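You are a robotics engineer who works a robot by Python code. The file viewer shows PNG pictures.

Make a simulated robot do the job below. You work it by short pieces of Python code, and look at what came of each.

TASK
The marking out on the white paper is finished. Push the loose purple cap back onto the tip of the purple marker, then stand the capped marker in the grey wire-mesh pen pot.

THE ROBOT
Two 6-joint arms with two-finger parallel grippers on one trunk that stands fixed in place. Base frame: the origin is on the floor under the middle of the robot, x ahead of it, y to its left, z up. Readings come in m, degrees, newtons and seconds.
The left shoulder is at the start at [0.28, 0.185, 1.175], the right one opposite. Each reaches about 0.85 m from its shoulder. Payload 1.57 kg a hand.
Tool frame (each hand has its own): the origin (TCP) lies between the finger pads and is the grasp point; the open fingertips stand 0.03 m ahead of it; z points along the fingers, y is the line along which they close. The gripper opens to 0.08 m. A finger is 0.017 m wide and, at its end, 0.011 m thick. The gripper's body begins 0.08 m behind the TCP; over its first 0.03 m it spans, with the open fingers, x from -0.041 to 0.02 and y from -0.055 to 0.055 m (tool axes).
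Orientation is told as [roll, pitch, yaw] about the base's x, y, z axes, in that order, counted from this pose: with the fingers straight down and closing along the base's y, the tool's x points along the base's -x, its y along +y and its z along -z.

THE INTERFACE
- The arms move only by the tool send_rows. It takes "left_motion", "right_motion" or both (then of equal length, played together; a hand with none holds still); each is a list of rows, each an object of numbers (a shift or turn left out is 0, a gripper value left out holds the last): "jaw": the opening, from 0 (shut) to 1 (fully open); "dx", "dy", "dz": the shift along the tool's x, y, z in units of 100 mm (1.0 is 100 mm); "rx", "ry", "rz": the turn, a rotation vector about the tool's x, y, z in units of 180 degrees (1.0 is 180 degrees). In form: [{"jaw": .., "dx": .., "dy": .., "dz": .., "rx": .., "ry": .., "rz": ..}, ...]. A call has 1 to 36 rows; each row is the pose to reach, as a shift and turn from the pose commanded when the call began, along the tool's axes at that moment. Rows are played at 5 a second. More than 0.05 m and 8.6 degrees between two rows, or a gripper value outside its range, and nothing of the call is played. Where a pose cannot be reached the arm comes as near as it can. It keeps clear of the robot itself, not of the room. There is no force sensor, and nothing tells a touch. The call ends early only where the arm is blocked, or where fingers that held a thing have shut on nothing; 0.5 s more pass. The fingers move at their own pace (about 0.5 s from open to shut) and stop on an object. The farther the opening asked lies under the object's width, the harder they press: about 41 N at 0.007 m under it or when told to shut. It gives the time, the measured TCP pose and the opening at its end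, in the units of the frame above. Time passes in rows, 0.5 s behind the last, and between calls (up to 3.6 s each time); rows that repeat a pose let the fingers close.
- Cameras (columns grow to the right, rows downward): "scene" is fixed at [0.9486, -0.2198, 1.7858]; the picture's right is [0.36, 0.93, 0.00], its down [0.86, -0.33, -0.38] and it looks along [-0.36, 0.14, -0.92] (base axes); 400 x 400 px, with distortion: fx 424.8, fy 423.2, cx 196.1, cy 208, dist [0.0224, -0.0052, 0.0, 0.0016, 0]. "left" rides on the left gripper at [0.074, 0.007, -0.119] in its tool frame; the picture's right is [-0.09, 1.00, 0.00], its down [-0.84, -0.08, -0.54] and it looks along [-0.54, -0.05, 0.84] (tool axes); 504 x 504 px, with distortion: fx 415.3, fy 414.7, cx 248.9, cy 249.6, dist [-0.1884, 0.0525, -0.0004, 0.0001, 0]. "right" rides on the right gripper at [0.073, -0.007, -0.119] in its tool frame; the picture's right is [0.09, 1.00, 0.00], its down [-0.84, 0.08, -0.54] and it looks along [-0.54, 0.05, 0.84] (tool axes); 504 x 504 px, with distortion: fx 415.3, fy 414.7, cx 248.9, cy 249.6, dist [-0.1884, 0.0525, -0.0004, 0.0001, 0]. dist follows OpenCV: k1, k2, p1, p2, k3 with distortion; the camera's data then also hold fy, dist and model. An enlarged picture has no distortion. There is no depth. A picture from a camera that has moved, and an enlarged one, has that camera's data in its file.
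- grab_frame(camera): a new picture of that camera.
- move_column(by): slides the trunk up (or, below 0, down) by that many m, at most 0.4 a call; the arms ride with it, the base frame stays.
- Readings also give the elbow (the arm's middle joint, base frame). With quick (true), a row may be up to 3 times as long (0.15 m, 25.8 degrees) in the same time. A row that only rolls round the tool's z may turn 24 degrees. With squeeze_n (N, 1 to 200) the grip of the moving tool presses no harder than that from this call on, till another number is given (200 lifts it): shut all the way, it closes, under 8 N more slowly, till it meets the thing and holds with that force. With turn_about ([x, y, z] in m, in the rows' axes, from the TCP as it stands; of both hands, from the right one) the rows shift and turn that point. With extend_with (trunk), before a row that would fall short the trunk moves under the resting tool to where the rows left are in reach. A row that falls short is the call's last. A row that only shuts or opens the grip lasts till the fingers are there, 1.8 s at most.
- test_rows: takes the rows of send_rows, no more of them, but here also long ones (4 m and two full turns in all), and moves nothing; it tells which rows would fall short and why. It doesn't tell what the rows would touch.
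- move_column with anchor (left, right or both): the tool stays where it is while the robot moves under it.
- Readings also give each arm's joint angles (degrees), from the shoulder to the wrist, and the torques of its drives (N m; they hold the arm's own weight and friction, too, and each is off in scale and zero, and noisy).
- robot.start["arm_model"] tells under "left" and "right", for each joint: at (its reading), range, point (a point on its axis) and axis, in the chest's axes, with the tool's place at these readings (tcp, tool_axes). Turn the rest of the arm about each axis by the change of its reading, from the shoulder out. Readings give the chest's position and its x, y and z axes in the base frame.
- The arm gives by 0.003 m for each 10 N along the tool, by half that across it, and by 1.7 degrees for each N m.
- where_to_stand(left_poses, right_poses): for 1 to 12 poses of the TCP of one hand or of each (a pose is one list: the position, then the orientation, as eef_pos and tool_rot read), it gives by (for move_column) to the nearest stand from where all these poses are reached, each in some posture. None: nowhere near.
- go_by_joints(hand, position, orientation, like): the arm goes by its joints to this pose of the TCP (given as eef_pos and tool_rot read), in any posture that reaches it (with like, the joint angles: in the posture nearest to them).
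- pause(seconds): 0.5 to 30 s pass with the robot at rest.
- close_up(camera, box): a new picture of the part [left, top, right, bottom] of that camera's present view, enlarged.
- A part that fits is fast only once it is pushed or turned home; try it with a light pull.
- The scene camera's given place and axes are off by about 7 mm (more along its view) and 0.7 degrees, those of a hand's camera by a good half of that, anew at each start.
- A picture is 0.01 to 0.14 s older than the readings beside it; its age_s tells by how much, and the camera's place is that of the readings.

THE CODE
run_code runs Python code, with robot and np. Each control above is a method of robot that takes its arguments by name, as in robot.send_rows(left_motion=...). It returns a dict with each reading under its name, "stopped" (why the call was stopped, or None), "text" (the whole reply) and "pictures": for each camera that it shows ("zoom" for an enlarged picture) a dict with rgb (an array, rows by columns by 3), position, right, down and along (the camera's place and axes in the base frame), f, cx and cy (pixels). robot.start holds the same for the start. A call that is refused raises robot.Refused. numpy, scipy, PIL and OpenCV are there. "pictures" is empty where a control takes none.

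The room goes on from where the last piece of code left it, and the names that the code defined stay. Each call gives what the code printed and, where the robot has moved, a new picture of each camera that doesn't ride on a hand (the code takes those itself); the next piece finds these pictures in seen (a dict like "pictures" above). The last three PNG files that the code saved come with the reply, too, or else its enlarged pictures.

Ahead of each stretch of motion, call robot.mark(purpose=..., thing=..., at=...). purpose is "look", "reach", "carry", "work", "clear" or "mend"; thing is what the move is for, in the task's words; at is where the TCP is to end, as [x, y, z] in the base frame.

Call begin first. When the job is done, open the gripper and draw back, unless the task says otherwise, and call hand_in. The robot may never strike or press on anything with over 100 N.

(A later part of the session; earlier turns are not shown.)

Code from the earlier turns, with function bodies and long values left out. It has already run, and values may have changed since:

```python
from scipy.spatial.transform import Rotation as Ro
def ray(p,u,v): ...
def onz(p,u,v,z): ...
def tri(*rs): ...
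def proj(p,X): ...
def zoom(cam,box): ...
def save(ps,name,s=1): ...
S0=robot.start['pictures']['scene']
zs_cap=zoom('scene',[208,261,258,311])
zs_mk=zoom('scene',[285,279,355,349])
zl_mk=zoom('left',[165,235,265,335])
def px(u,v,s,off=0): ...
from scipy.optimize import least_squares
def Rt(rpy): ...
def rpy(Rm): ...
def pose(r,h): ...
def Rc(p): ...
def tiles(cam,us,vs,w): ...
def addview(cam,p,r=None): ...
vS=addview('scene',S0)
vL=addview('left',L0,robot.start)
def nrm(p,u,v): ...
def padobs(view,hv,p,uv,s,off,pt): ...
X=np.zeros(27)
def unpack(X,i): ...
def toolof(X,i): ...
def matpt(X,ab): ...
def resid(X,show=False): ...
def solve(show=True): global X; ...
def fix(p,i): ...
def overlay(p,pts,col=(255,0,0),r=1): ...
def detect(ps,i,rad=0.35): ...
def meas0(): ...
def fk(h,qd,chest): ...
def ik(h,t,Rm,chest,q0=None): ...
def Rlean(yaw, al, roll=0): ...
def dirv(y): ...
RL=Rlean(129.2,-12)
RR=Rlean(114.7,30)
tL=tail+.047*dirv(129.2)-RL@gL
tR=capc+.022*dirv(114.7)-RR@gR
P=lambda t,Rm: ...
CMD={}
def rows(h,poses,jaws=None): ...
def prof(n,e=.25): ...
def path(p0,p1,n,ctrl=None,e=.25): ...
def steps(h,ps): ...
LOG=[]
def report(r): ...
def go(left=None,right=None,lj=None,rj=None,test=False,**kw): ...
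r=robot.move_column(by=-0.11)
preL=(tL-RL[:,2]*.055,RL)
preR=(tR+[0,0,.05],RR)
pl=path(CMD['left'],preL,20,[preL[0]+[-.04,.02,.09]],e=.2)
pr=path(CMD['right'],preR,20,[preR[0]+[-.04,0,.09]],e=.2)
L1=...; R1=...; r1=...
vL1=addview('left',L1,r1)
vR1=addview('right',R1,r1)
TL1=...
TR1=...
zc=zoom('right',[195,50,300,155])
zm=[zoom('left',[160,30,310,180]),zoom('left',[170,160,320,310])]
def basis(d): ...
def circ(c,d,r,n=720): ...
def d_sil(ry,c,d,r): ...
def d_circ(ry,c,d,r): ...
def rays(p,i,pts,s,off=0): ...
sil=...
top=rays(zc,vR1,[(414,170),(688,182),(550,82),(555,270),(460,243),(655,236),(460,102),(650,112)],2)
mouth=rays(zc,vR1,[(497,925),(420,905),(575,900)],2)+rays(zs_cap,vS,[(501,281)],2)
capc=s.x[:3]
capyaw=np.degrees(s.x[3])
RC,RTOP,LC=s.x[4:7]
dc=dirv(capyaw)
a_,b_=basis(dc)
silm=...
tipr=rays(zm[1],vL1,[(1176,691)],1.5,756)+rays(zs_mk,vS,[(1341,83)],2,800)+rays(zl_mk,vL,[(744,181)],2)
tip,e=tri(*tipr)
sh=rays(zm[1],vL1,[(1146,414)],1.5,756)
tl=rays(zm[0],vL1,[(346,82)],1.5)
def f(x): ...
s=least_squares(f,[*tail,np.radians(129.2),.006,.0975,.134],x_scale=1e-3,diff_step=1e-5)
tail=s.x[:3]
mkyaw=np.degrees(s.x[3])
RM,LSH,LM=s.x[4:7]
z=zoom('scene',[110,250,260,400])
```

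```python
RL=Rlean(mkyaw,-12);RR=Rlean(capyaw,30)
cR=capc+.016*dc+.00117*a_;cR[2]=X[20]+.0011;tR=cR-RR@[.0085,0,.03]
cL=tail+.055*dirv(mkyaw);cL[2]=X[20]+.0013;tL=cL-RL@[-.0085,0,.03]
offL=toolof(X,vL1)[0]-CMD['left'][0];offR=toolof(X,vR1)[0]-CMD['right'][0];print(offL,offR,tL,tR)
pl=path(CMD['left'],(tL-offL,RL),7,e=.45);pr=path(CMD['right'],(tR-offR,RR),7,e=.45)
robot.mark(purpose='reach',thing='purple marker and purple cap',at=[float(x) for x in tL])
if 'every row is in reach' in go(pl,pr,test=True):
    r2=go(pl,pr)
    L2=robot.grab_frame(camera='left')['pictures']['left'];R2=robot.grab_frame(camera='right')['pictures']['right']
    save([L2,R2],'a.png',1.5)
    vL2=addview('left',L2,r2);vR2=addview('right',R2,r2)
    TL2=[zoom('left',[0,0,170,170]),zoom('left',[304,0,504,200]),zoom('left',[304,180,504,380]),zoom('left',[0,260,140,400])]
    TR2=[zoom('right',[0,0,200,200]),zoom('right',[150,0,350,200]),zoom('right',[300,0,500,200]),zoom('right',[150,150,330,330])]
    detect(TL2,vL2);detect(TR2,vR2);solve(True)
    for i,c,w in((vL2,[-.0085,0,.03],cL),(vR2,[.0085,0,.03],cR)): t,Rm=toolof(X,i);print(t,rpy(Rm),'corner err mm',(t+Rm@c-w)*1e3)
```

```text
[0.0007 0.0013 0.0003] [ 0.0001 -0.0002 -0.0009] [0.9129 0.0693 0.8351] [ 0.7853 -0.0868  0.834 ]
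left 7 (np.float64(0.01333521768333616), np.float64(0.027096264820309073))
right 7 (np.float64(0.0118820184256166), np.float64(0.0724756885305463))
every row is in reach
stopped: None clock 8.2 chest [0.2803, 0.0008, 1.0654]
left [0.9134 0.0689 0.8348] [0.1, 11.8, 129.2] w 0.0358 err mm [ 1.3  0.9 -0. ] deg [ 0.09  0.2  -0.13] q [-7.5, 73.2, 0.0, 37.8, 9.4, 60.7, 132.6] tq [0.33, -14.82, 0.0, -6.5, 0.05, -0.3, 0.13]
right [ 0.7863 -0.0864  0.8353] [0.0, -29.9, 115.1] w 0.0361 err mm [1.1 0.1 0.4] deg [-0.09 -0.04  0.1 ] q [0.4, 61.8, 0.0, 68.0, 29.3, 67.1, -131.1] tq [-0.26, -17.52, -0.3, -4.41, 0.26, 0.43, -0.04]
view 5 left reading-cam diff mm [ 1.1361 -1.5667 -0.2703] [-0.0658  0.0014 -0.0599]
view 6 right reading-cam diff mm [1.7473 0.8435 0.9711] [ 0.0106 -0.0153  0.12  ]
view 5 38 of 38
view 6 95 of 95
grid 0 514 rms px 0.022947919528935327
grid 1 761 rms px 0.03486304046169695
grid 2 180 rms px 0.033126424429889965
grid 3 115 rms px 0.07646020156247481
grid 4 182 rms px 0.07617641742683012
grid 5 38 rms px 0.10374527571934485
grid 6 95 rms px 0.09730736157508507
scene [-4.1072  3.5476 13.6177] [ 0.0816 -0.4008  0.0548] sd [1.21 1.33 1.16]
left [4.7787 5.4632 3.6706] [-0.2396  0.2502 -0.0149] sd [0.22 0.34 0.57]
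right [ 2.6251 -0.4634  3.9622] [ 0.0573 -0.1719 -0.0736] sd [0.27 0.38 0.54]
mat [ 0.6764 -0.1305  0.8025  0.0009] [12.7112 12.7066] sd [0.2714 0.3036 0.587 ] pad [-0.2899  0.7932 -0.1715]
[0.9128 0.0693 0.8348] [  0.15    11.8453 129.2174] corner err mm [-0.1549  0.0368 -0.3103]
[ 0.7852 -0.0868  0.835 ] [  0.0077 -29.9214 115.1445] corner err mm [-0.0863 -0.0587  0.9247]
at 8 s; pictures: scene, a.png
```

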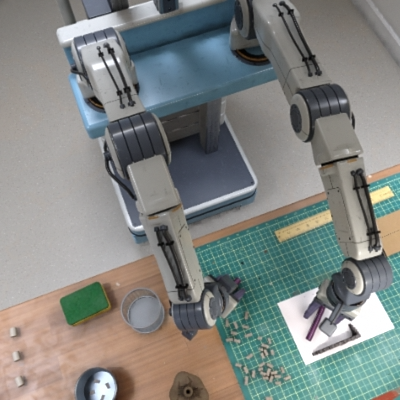

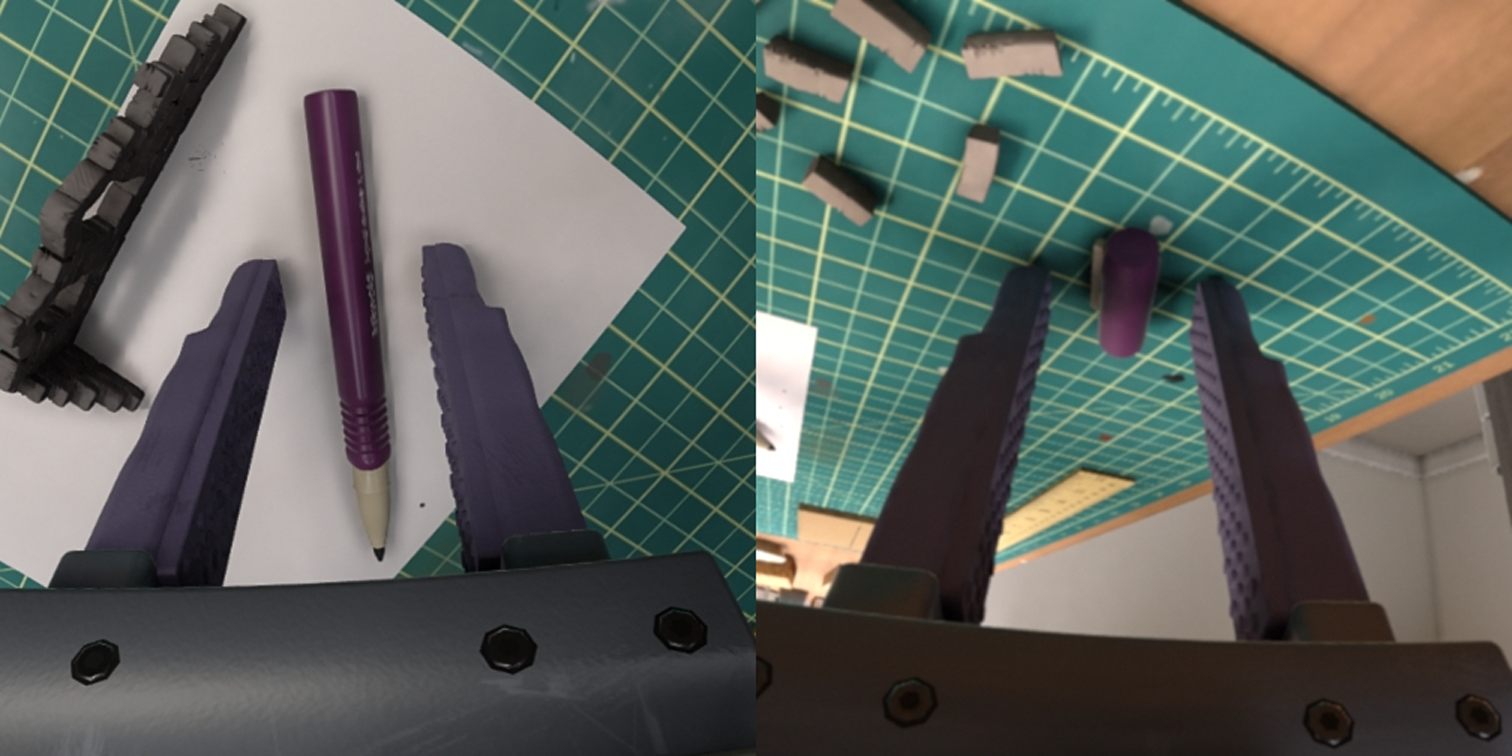

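```python
pR=(CMD['right'][0]+[0,0,-.0012],CMD['right'][1])
r3=go([CMD['left']]*4,[pR]*4,[0]*4,[0]*4,squeeze_n=30)
L3=robot.grab_frame(camera='left')['pictures']['left'];R3=robot.grab_frame(camera='right')['pictures']['right']
save([L3,R3],'a.png',1.5)
zc3=zoom('right',[195,140,305,250]);save(zc3,'b.png',2)
```

```text
stopped: None clock 9.8 chest [0.2803, 0.0008, 1.0654]
left [0.9136 0.0688 0.8347] [0.1, 11.7, 129.1] w 0.011 err mm [ 1.5  0.8 -0.1] deg [ 0.17  0.27 -0.23] q [-7.6, 73.3, 0.0, 37.6, 9.4, 60.8, 132.7] tq [0.56, -14.82, 0.02, -6.46, 0.05, -0.15, 0.07]
right [ 0.7855 -0.0864  0.8341] [0.1, -30.0, 115.2] w 0.0149 err mm [0.3 0.1 0.4] deg [-0.04  0.08  0.25] q [0.3, 62.1, 0.0, 67.7, 29.3, 67.1, -131.2] tq [0.13, -17.39, -0.17, -4.08, 0.31, 0.27, 0.0]
at 10 s; pictures: scene, a.png, b.png
```

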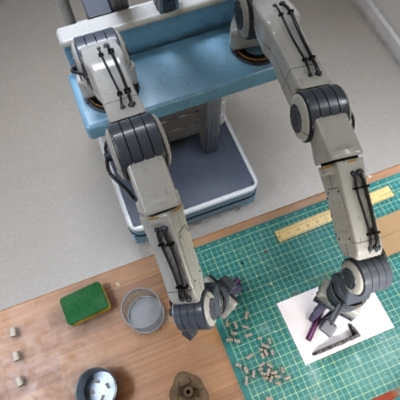

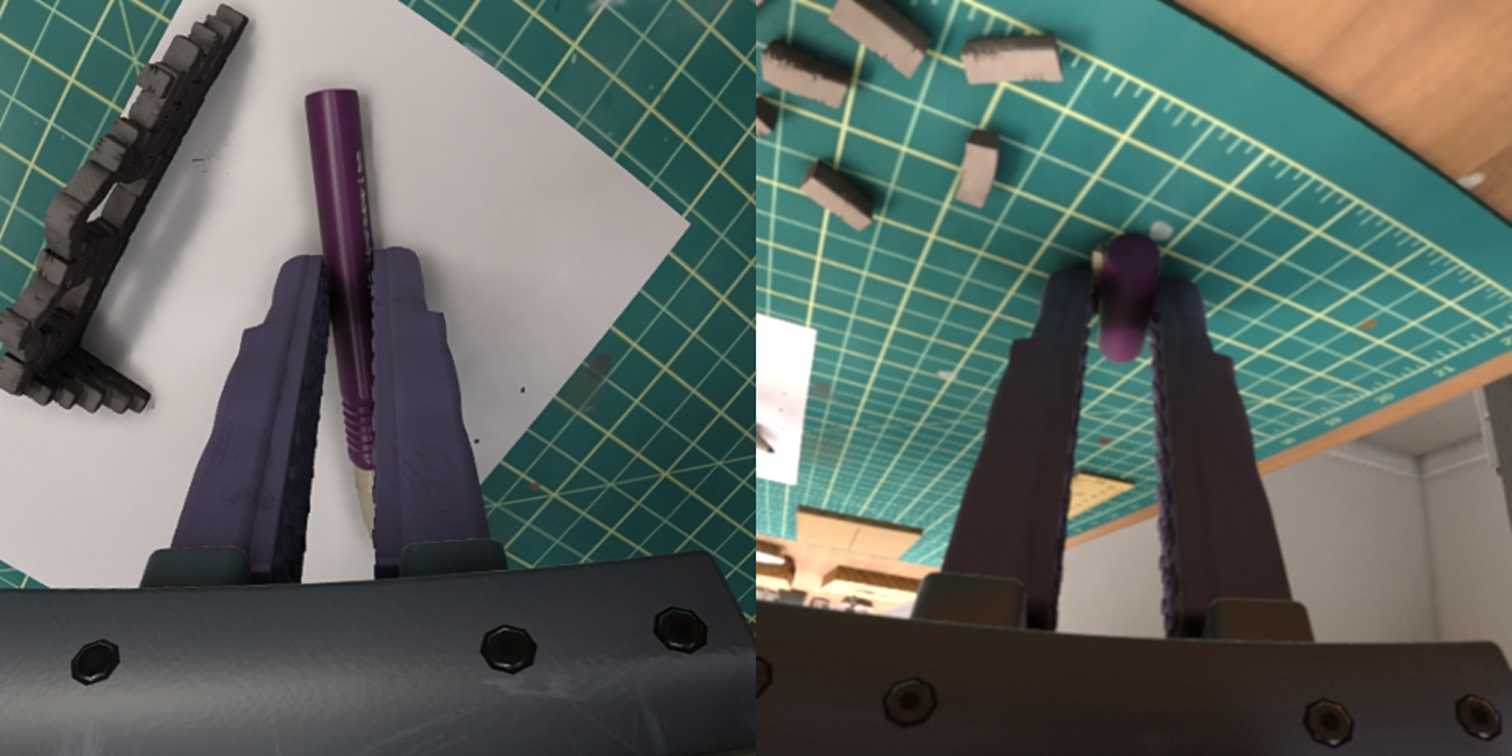

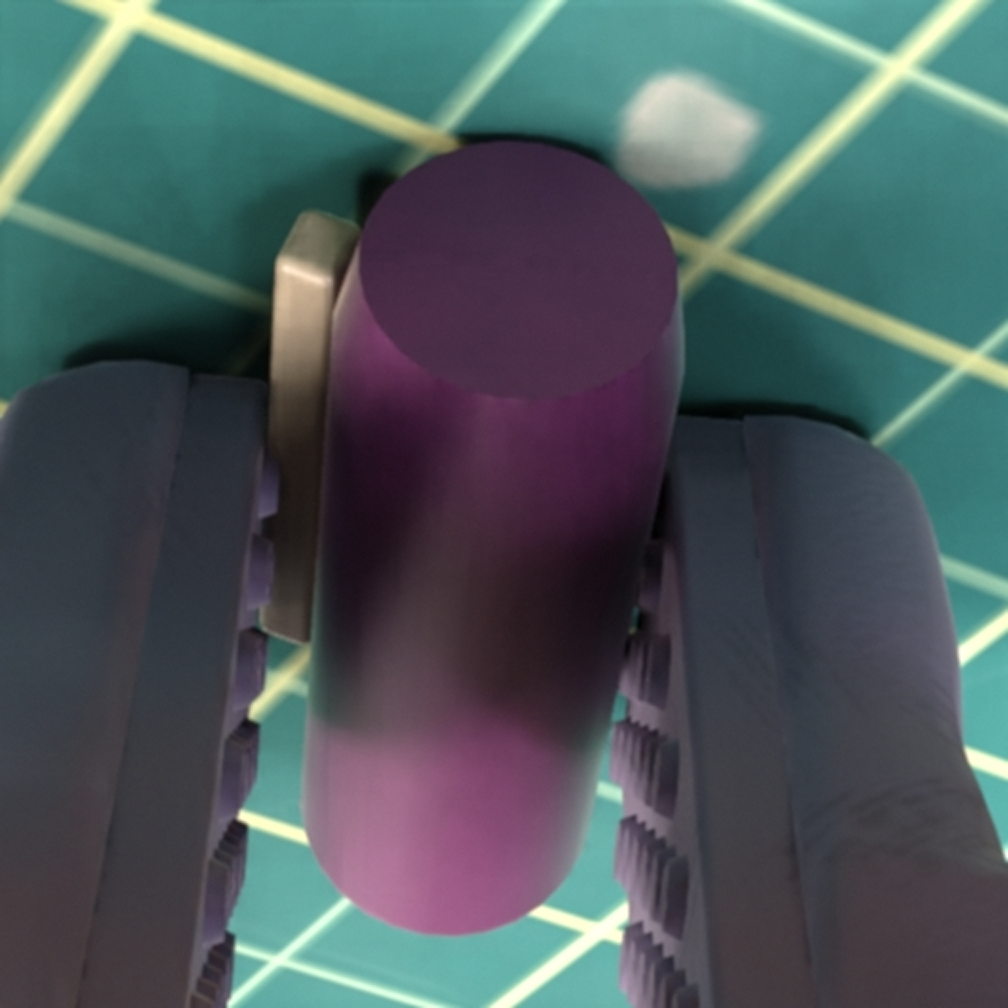

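```python
vR3=addview('right',R3,r3);vL3=addview('left',L3,r3)
TL3=[zoom('left',[0,0,170,170]),zoom('left',[304,0,504,200]),zoom('left',[304,180,504,380]),zoom('left',[0,260,140,400])]
TR3=[zoom('right',[0,0,200,200]),zoom('right',[150,0,350,200]),zoom('right',[300,0,500,200])]
zl3=[zoom('left',[170,45,290,165]),zoom('left',[180,260,300,380])]
detect(TL3,vL3);detect(TR3,vR3);solve(False)
def rows(h,poses,jaws=None):
    t0,R0_=CMD[h];out=[];last=np.zeros(3)
    for k,(t,Rm) in enumerate(poses):
        d=R0_.T@(t-t0)*10;r=Ro.from_matrix(R0_.T@Rm).as_rotvec()/np.pi
        if np.linalg.norm(r)>.3:
            alt=r-2*r/np.linalg.norm(r)
            if np.linalg.norm(alt-last)<np.linalg.norm(r-last): r=alt
        last=r
        o=dict(zip(['dx','dy','dz','rx','ry','rz'],map(float,np.r_[d,r])))
        if jaws is not None and jaws[k] is not None:o['jaw']=float(np.clip(jaws[k]/.08,0,1))
        out.append(o)
    return out
t,Rm=toolof(X,vL3);mk_t=Rm.T@(tail-t);mk_d=Rm.T@dirv(mkyaw);print(mk_t,mk_d)
t,Rm=toolof(X,vR3);cp_t=Rm.T@(capc-t);cp_d=Rm.T@dc;print(cp_t,cp_d)
mk_t[1]=0;mk_d[1]=0;cp_d[1]=0
psi=110;M=np.array([.76,-.055,.92]);ROLL=35
RRm=Rlean(psi,30);tRm=M-RRm@(cp_t+LC*cp_d)
RLm=Rlean(psi-180,-12,ROLL);tLm=M+.012*dirv(psi)-RLm@(mk_t+LM*mk_d)
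N=32
def ease(u,e=.25):
    s=np.linspace(0,1,2001);v=np.minimum(1,np.minimum(s,1-s)/e+.03);c=np.cumsum(v);c=(c-c[0])/(c[-1]-c[0]);return np.interp(u,s,c)
def bez(pts,s):
    pts=[np.array(p,float) for p in pts]
    while len(pts)>1: pts=[(1-s)*a+s*b for a,b in zip(pts,pts[1:])]
    return pts[0]
t0=CMD['left'][0];pl=[];pr=[]
for k in range(1,N+1):
    s=ease(k/N,.15);a=ease((k-2)/(N-2),.13);ro=ease((k-14)/(N-14),.4)
    pl.append((bez([t0,t0+[-.03,.025,.16],tLm+[.05,.04,.02],tLm+.03*dirv(psi),tLm],s),Rlean(mkyaw+(psi-180-mkyaw)*a,-12,ROLL*ro)))
    s=ease(k/16,.4);t1=CMD['right'][0]
    pr.append((bez([t1,t1+[0,0,.07],tRm],s),Rlean(capyaw+(psi-capyaw)*s*s,30)))
def box(x,y,z):
    g=np.stack(np.meshgrid(*[np.linspace(a,b,max(2,int((b-a)/.006))) for a,b in(x,y,z)]),-1);return g.reshape(-1,3)
cyl=box((-.042,.042),(-.042,.042),(-.2,-.11));cyl=cyl[np.hypot(cyl[:,0],cyl[:,1])<.042]
HB=np.vstack([box((-.02,.02),(-.055,.055),(-.125,-.08)),box((-.043,-.02),(-.02,.02),(-.125,-.08)),cyl,box((.05,.1),(-.025,.025),(-.16,-.11)),box((-.0085,.0085),(-.024,.024),(-.08,.03)),box((-.045,.045),(-.045,.045),(-.27,-.19))])
from scipy.spatial import cKDTree
def clear(a,b): return cKDTree(a[0]+HB@a[1].T).query(b[0]+HB@b[1].T)[0].min()
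ch=np.array([.28,0,1.0655]);q=r3['left_joint angles']
for k in range(0,N):
    q,e=ik('left',*pl[k],ch,q)
    if k%3==1: print(k,q.round(0),round(e,2),round(clear(pl[k],pr[k]),3),pl[k][0]+pl[k][1]@mk_t,pl[k][0]+pl[k][1]@(mk_t+LM*mk_d))
home=(tLm-dirv(psi)*(.012+LM-LSH+.008),RLm);print('home',ik('left',*home,ch,q),clear(home,pr[-1]))
go(pl+path(pl[-1],home,3),pr+[pr[-1]]*3,test=True)
```

```text
view 7 right reading-cam diff mm [-1.4294  1.5342  0.4463] [ 0.0302  0.0479 -0.0147]
view 8 left reading-cam diff mm [ 1.2084 -1.6888 -0.3544] [-0.1401  0.0248  0.0563]
view 8 40 of 41
view 7 36 of 36
scene [-3.8905  3.5539 13.6826] [ 0.0755 -0.4112  0.0452] sd [1.19 1.32 1.13]
left [4.7519 5.4328 3.7954] [-0.2256  0.26   -0.0475] sd [0.21 0.32 0.54]
right [ 2.6029 -0.5277  4.2488] [ 0.0651 -0.1595 -0.0876] sd [0.26 0.37 0.5 ]
mat [ 0.6765 -0.1305  0.8024  0.0012] [12.7106 12.7056] sd [0.2564 0.2893 0.5463] pad [-0.2869  0.773  -0.0617]
[0.0464 0.     0.0359] [-0.9788  0.0026 -0.2047]
[0.0191 0.0014 0.0169] [-0.8661 -0.0042  0.4998]
1 [ -8.  71.   0.  41.   9.  60. 133.] 0.0 0.119 [0.9434 0.0288 0.8202] [0.8582 0.1328 0.8197]
4 [ -7.  64.   0.  47.  11.  63. 122.] 0.0 0.123 [0.9217 0.0295 0.8626] [0.8548 0.146  0.8621]
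7 [-6. 59.  0. 50. 13. 69. 99.] 0.0 0.112 [0.8761 0.0256 0.8996] [0.858  0.1588 0.8992]
10 [-6. 54.  0. 55. 12. 73. 77.] 0.0 0.104 [0.8242 0.0256 0.92  ] [0.8589 0.1554 0.9196]
13 [-8. 50.  0. 61. 11. 75. 57.] 0.0 0.094 [0.7731 0.0307 0.9287] [0.8553 0.1371 0.9283]
16 [-11.  48.   0.  66.   6.  77.  39.] 0.0 0.096 [0.7282 0.0413 0.9297] [0.8451 0.1077 0.9293]
19 [-16.  47.   0.  69.  -3.  78.  25.] 0.0 0.076 [0.6953 0.0566 0.9268] [0.8287 0.0728 0.9263]
22 [-24.  44.   0.  78. -16.  74.  16.] 0.0 0.048 [0.6794 0.0728 0.923 ] [0.8088 0.0363 0.9226]
25 [-31.  39.   0.  91. -31.  64.  13.] 0.0 0.049 [0.6819 0.0835 0.9205] [ 0.7871 -0.0001  0.9201]
28 [-36.  34.   0. 104. -47.  51.  12.] 0.0 0.066 [0.6992 0.0847 0.92  ] [ 0.7653 -0.0323  0.9196]
31 [-36.  32.   0. 110. -56.  45.  14.] 0.0 0.073 [0.7097 0.0825 0.9204] [ 0.7559 -0.0437  0.92  ]
home (array([-40.2689,  37.7884,   0.    ,  97.4722, -50.0324,  50.3725,
         9.0712]), np.float64(1.751204527404646e-12)) 0.02911083350253869
left 35 (np.float64(0.02420881505546368), np.float64(8.185768011491318))
right 35 (np.float64(0.011952180592066784), np.float64(0.6637407310361472))
every row is in reach
at 10 s; pictures: scene, 093_zoom.png, 094_zoom.png, 095_zoom.png
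```

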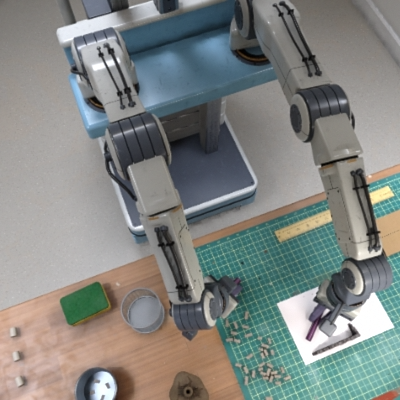

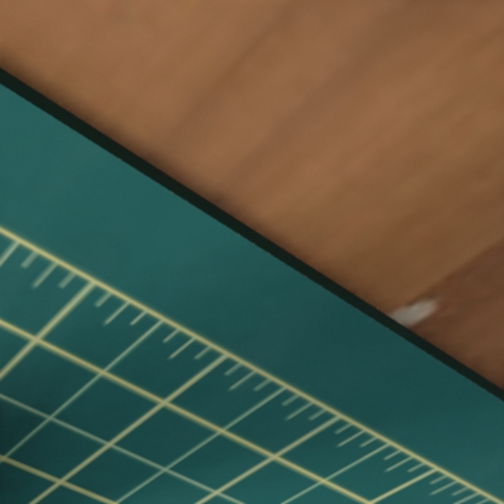

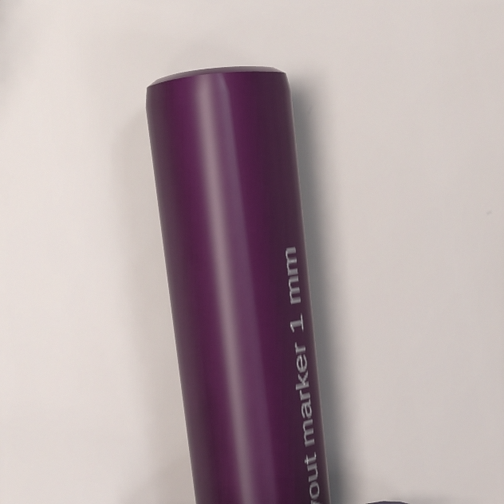

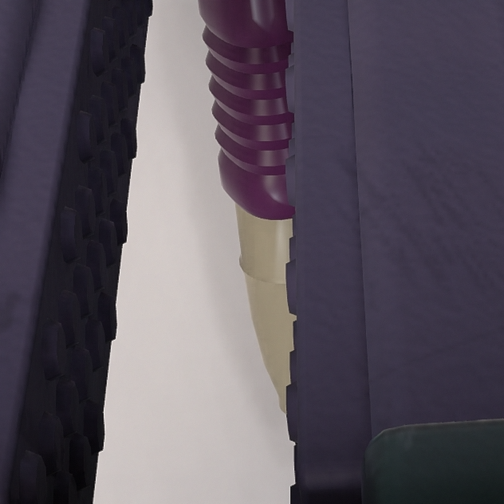

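```python
robot.mark(purpose='carry',thing='purple marker and purple cap',at=[float(x) for x in tLm])
r4=go(pl,pr)
L4=robot.grab_frame(camera='left')['pictures']['left'];R4=robot.grab_frame(camera='right')['pictures']['right']
save([L4,R4],'a.png',1.5)
vL4=addview('left',L4,r4);vR4=addview('right',R4,r4)
u,v=proj(fix(S0,vS),M+.02*dirv(psi))[0];print(u,v)
zs4=zoom('scene',[int(u-35),int(v-35),int(u+35),int(v+35)]);save(zs4,'b.png',2.5)
zc4=zoom('right',[180,145,320,285]);zl4=zoom('left',[170,45,290,165]);zl4b=zoom('left',[180,260,300,380]);save([zc4,zl4],'c.png',2)
```

```text
stopped: None clock 16.6 chest [0.2803, 0.0008, 1.0654]
left [0.7154 0.028  0.9419] [35.4, 9.8, -63.0] w 0.011 err mm [1.4 0.2 0.7] deg [-0.09  0.17  0.08] q [-36.2, 31.7, 0.0, 109.4, -55.5, 44.7, 13.0] tq [0.4, -10.42, -0.02, -4.54, -0.43, 0.38, 0.11]
right [ 0.7725 -0.0856  0.944 ] [0.2, -30.0, 109.9] w 0.0149 err mm [ 0.1 -0.7 -0.2] deg [-0.06  0.16  0.  ] q [0.5, 47.4, 0.0, 74.3, 29.3, 72.3, -123.2] tq [0.07, -16.51, 0.04, -4.43, 0.45, 0.28, -0.02]
view 9 left reading-cam diff mm [-0.0332 -0.1586  0.6761] [-0.0345 -0.0273  0.1169]
view 10 right reading-cam diff mm [-1.3604  0.6438  1.1352] [-0.0463 -0.0883  0.0364]
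249.747435354677 255.24126967307345
at 17 s; pictures: scene, a.png, b.png
```

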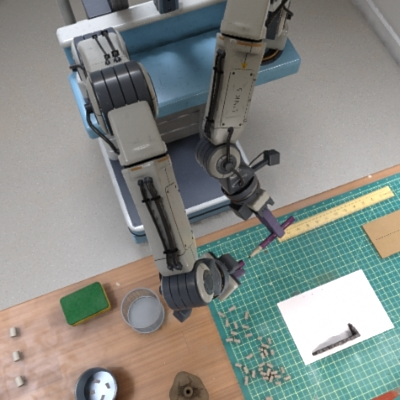

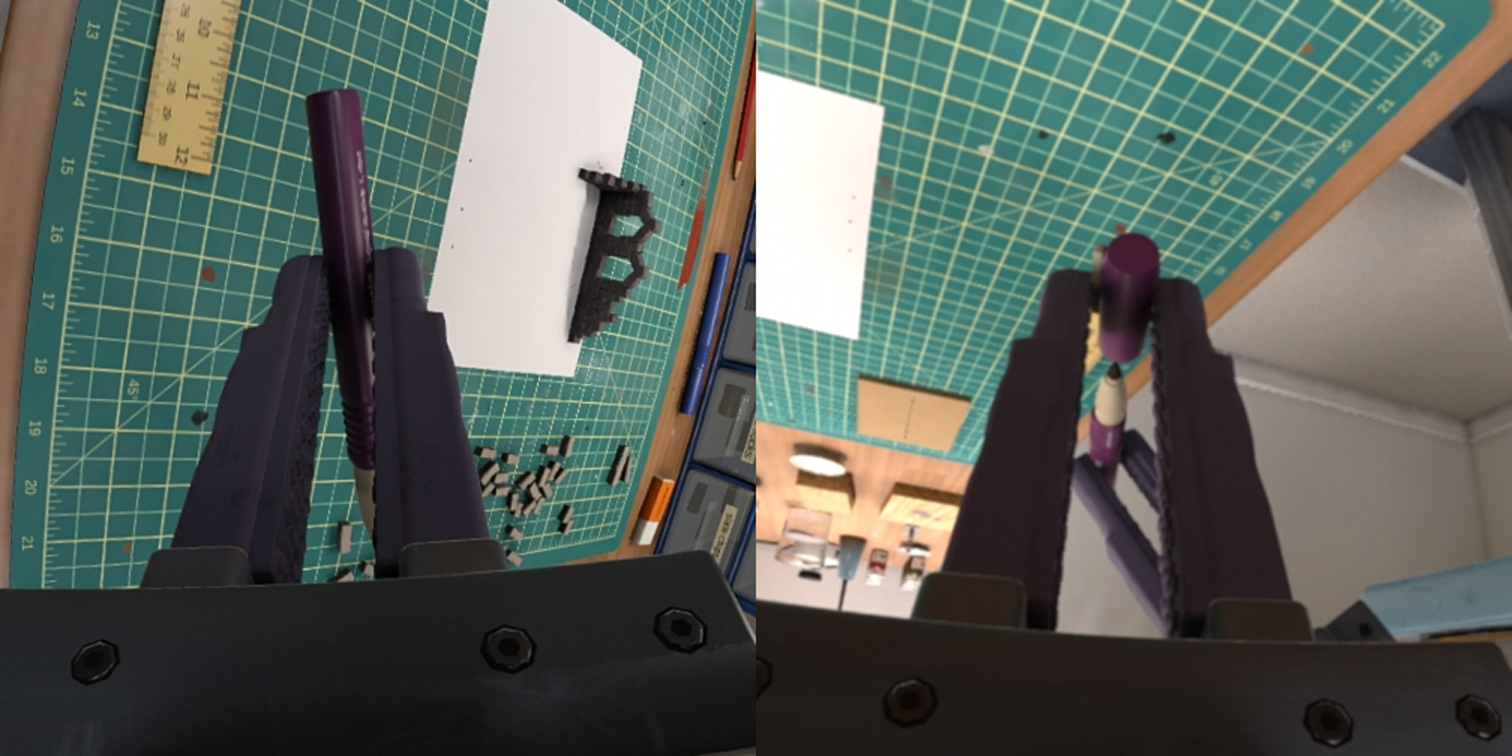

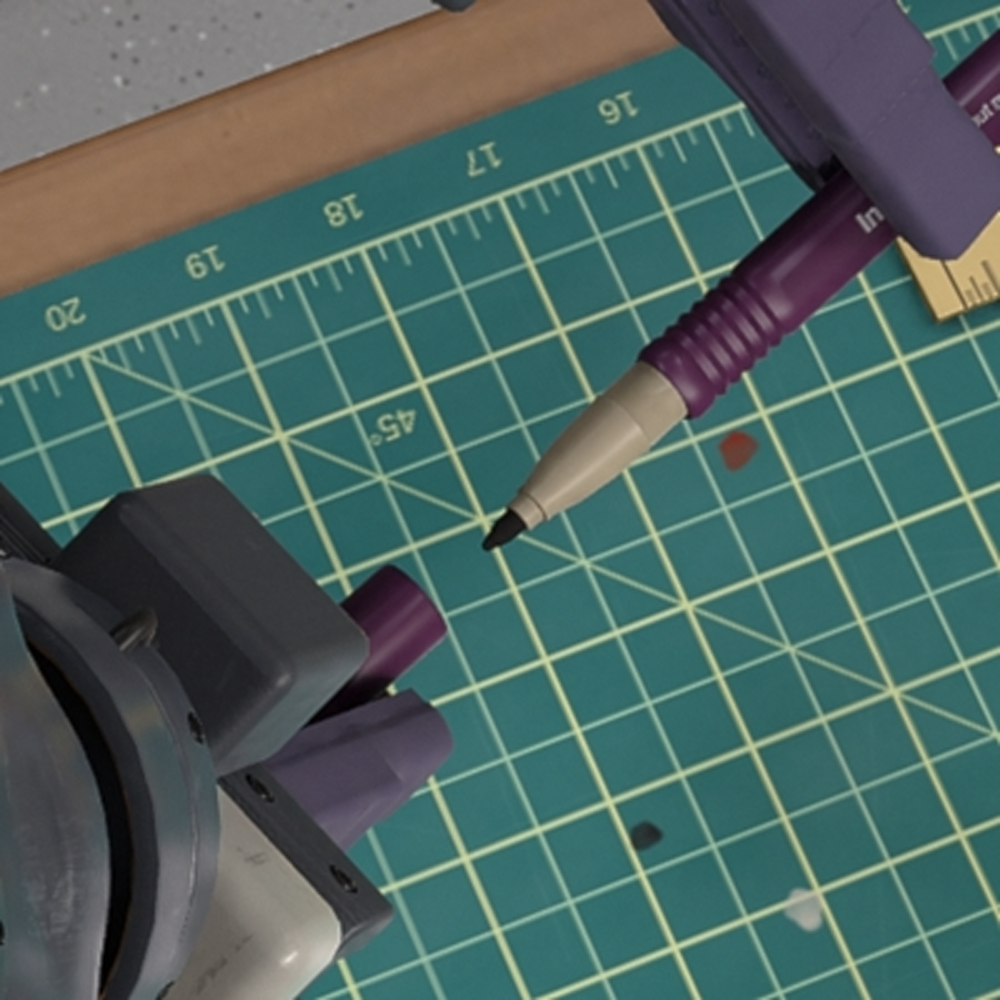

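```python
TL4=[zoom('left',[20,0,220,200]),zoom('left',[0,180,200,380]),zoom('left',[230,0,430,200]),zoom('left',[290,180,490,380])]
TR4=[zoom('right',[0,0,200,200]),zoom('right',[150,0,350,200]),zoom('right',[300,0,500,200]),zoom('right',[0,140,180,320])]
detect(TL4,vL4);detect(TR4,vR4);solve(True)
tl_,Rl_=toolof(X,vL4);tr_,Rr_=toolof(X,vR4)
print('tip',tl_+Rl_@(mk_t+LM*mk_d),Rl_@mk_d,'mouth',tr_+Rr_@(cp_t+LC*cp_d),Rr_@cp_d)
zc4=zoom('right',[195,140,305,250]);zc4b=zoom('right',[190,215,300,325])
save([zc4,zc4b],'a.png',2);save([zl3[0],zl4,zl4b],'b.png',1)
```

```text
view 9 263 of 263
view 10 420 of 420
grid 0 514 rms px 0.023324186217000446
grid 1 761 rms px 0.035213900440822475
grid 2 180 rms px 0.03316738105503173
grid 3 115 rms px 0.0762917026132409
grid 4 182 rms px 0.07644705069730763
grid 5 38 rms px 0.10378091723498149
grid 6 95 rms px 0.09724538655170094
grid 8 40 rms px 0.09445373676942483
grid 7 36 rms px 0.1407755356820551
grid 9 263 rms px 0.06505222496760976
grid 10 420 rms px 0.06368432657491799
scene [-3.8236  3.6226 13.4481] [ 0.0786 -0.4161  0.0518] sd [1.17 1.29 1.08]
left [4.706  5.4566 3.7281] [-0.222   0.2543 -0.0543] sd [0.19 0.29 0.48]
right [ 2.4876 -0.4526  4.252 ] [ 0.0625 -0.1378 -0.0938] sd [0.24 0.34 0.46]
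mat [ 0.6765 -0.1305  0.8025  0.0011] [12.7112 12.7067] sd [0.2256 0.2598 0.4823] pad [-0.287   0.7694 -0.1375]
tip [ 0.757  -0.0434  0.9199] [ 0.3466 -0.938  -0.0019] mouth [ 0.7606 -0.0552  0.9195] [-0.3442  0.9389  0.    ]
at 17 s; pictures: b.png
```

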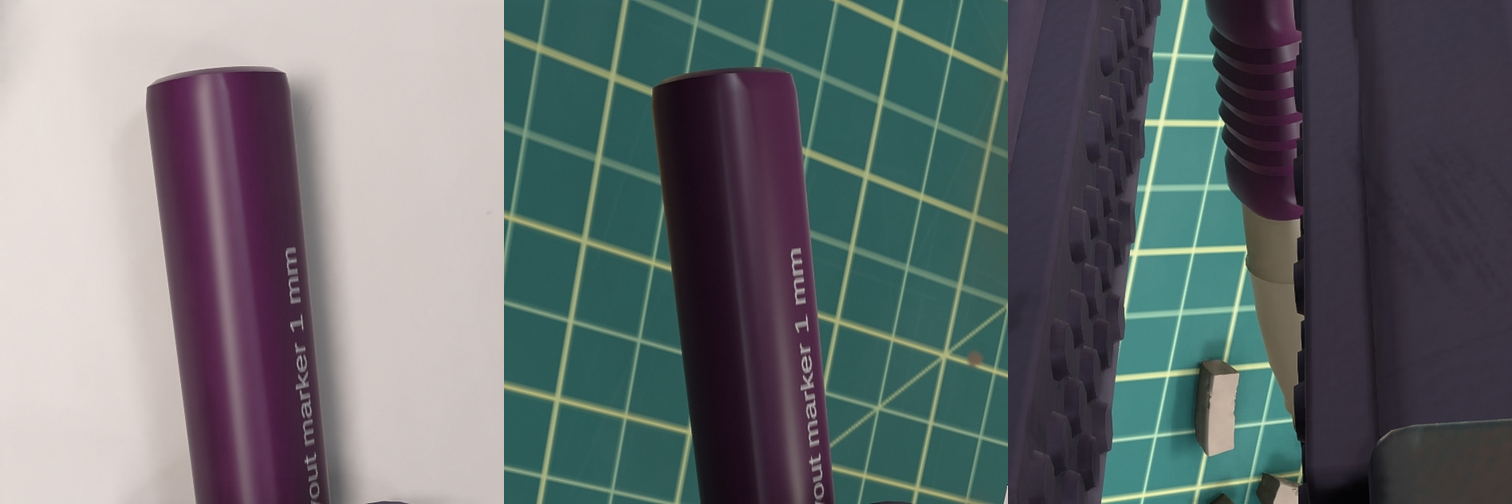

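```python
dm=Rl_@mk_d;tm=tl_+Rl_@mk_t;dcp=Rr_@cp_d;tc=tr_+Rr_@cp_t
pts=np.vstack([circ(tc,dcp,RTOP,24),circ(tc+LC*dcp,dcp,RC,24),circ(tm+LSH*dm,dm,RM,24),tm+LM*dm])
save(overlay(fix(zc4,vR4),pts,(0,255,0),0),'a.png',2);save(overlay(fix(zc4b,vR4),pts,(0,255,0),0),'b.png',2);save(overlay(fix(zs4,vS),pts,(0,255,0),0),'c.png',2.5)
```

```text
at 17 s; pictures: a.png, b.png, c.png
```

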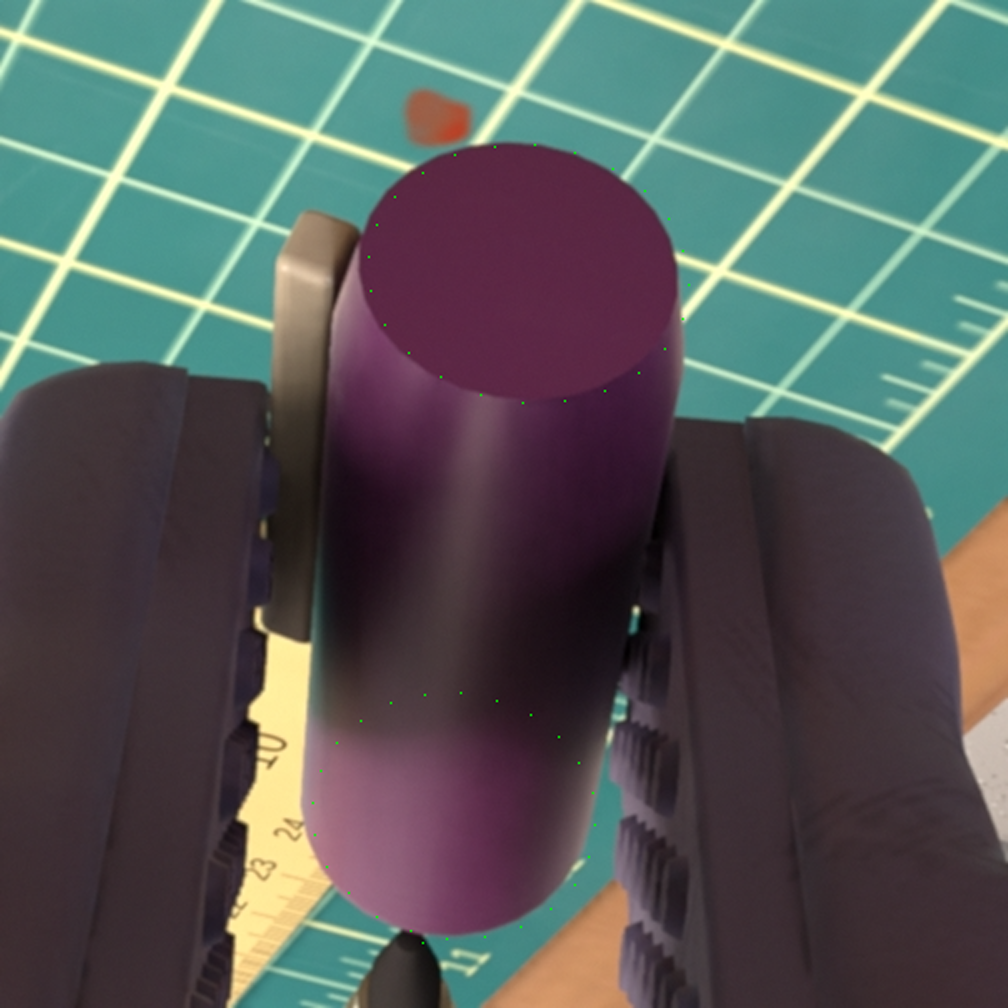

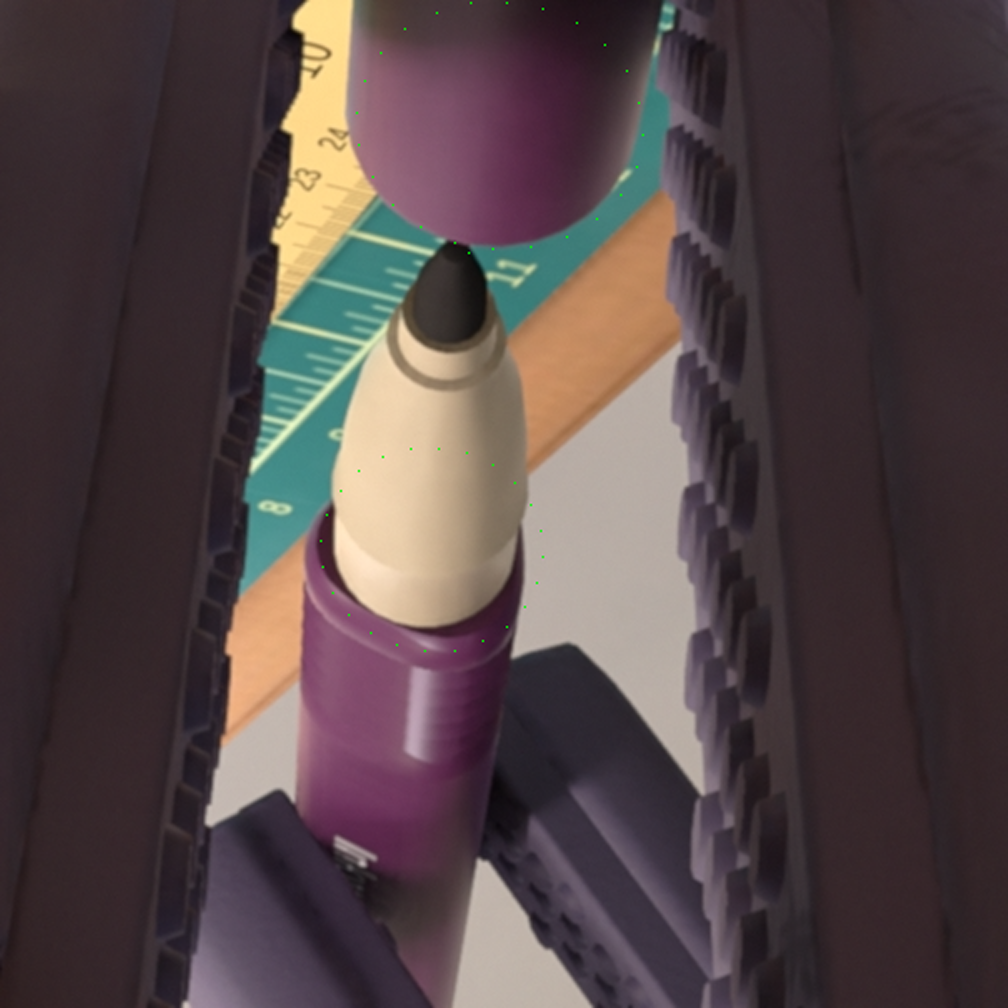

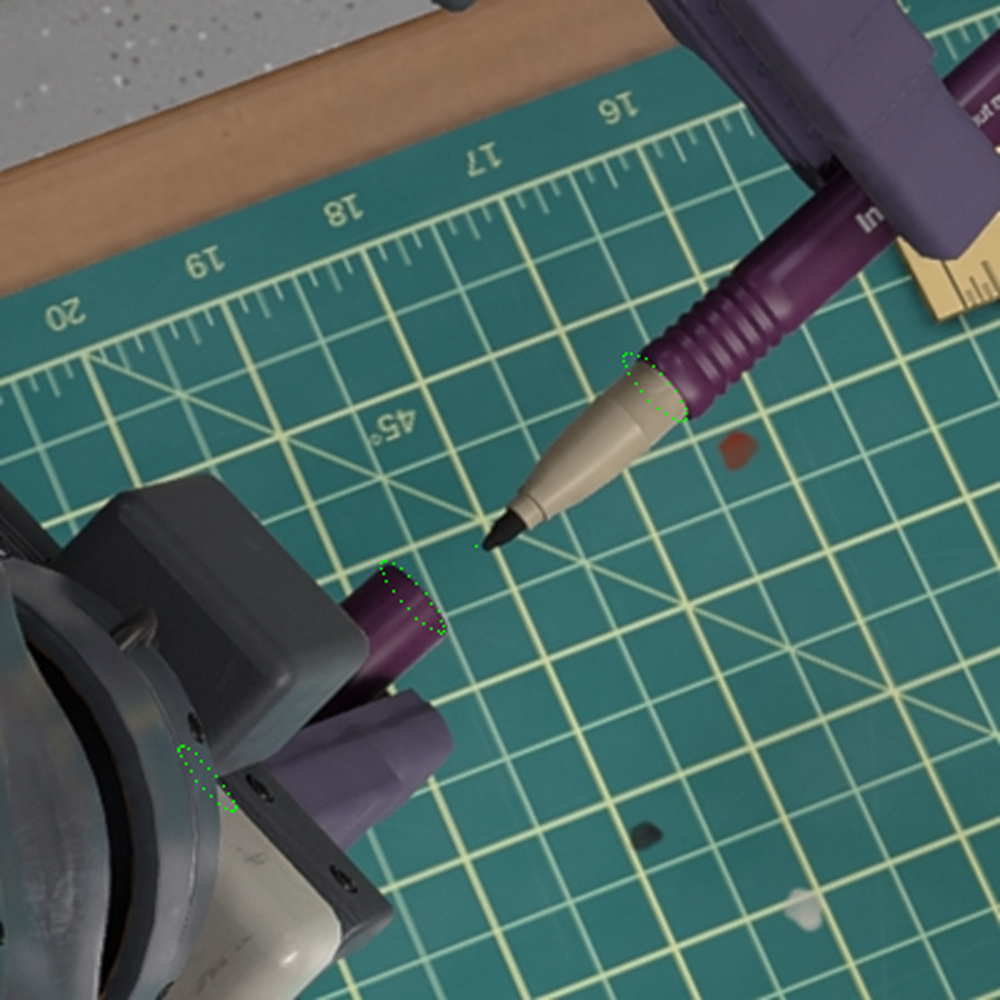

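```python
ax=dirv(110.1);la,up=basis(ax)
t1=CMD['right'][0];corr=.00115*la+.0004*up
tgt=t1+corr+.036*ax
robot.mark(purpose='work',thing='purple cap',at=[float(x) for x in t1+corr+.05*ax])
pr=path(CMD['right'],(tgt,CMD['right'][1]),8,[t1+corr+.015*ax],e=.35)
r5=go(right=pr)
def lookjoin(r):
    Rp=robot.grab_frame(camera='right')['pictures']['right'];Lp=robot.grab_frame(camera='left')['pictures']['left']
    a=addview('left',Lp,r);b=addview('right',Rp,r)
    detect([zoom('left',[20,0,220,200]),zoom('left',[0,180,200,380]),zoom('left',[290,180,490,380])],a)
    detect([zoom('right',[0,0,200,200]),zoom('right',[300,0,500,200]),zoom('right',[0,140,180,320])],b);solve(False)
    tl_,Rl_=toolof(X,a);tr_,Rr_=toolof(X,b)
    dm=Rl_@mk_d;tm=tl_+Rl_@mk_t;dcp=Rr_@cp_d;tc=tr_+Rr_@cp_t
    g=tm+LSH*dm-tc-LC*dcp;print('model shoulder-mouth mm',np.array([g@ax,g@la,g@up])*1e3,'tools',tl_,tr_)
    pts=np.vstack([circ(tc,dcp,RTOP,24),circ(tc+LC*dcp,dcp,RC,24),circ(tm+LSH*dm,dm,RM,24),circ(tm,dm,RM-.0003,24)])
    z1=zoom('right',[175,145,325,295]);z2=zoom('scene',[228,214,288,274]);z3=zoom('left',[170,45,290,165]);z4=zoom('left',[180,260,300,380])
    save(overlay(fix(z1,b),pts,(0,255,0),0),'a.png',2);save(z2,'b.png',2.5);save([z3,z4],'c.png',1.5)
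    return a,b,z1,z2,z3,z4
J5=lookjoin(r5)
```

```text
stopped: None clock 18.7 chest [0.2803, 0.0008, 1.0654]
left [0.7154 0.0281 0.9418] [35.4, 9.9, -62.8] w 0.011 err mm [1.4 0.3 0.6] deg [-0.    0.22  0.28] q [-36.2, 31.7, 0.0, 109.4, -55.4, 44.7, 13.0] tq [0.61, -10.15, -0.01, -4.91, -0.37, 0.5, 0.07]
right [ 0.7611 -0.05    0.9433] [0.3, -30.0, 109.9] w 0.0149 err mm [ 0.   0.7 -1.3] deg [-0.09  0.24  0.05] q [-3.2, 45.5, 0.0, 78.1, 30.7, 69.2, -121.3] tq [-0.34, -16.55, -0.11, -4.06, 0.47, 0.18, -0.01]
view 11 left reading-cam diff mm [-0.0163 -0.7179  0.6731] [ 0.1485 -0.0102  0.038 ]
view 12 right reading-cam diff mm [-1.2674  1.9207 -0.4761] [ 0.0125 -0.0267  0.1452]
view 11 196 of 196
view 12 306 of 306
scene [-3.7117  3.6446 13.2656] [ 0.0791 -0.422   0.0465] sd [1.17 1.28 1.06]
left [4.6713 5.4835 3.6504] [-0.2314  0.2516 -0.0576] sd [0.18 0.27 0.44]
right [ 2.4511 -0.3399  4.1264] [ 0.0654 -0.1253 -0.1005] sd [0.23 0.32 0.42]
mat [ 0.6766 -0.1305  0.8026  0.0012] [12.7114 12.707 ] sd [0.2109 0.2444 0.4468] pad [-0.288   0.7699 -0.2553]
model shoulder-mouth mm [12.6906  0.0363  0.2095] tools [0.7151 0.0281 0.9412] [ 0.7615 -0.0511  0.944 ]
at 19 s; pictures: scene, a.png, b.png, c.png
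```

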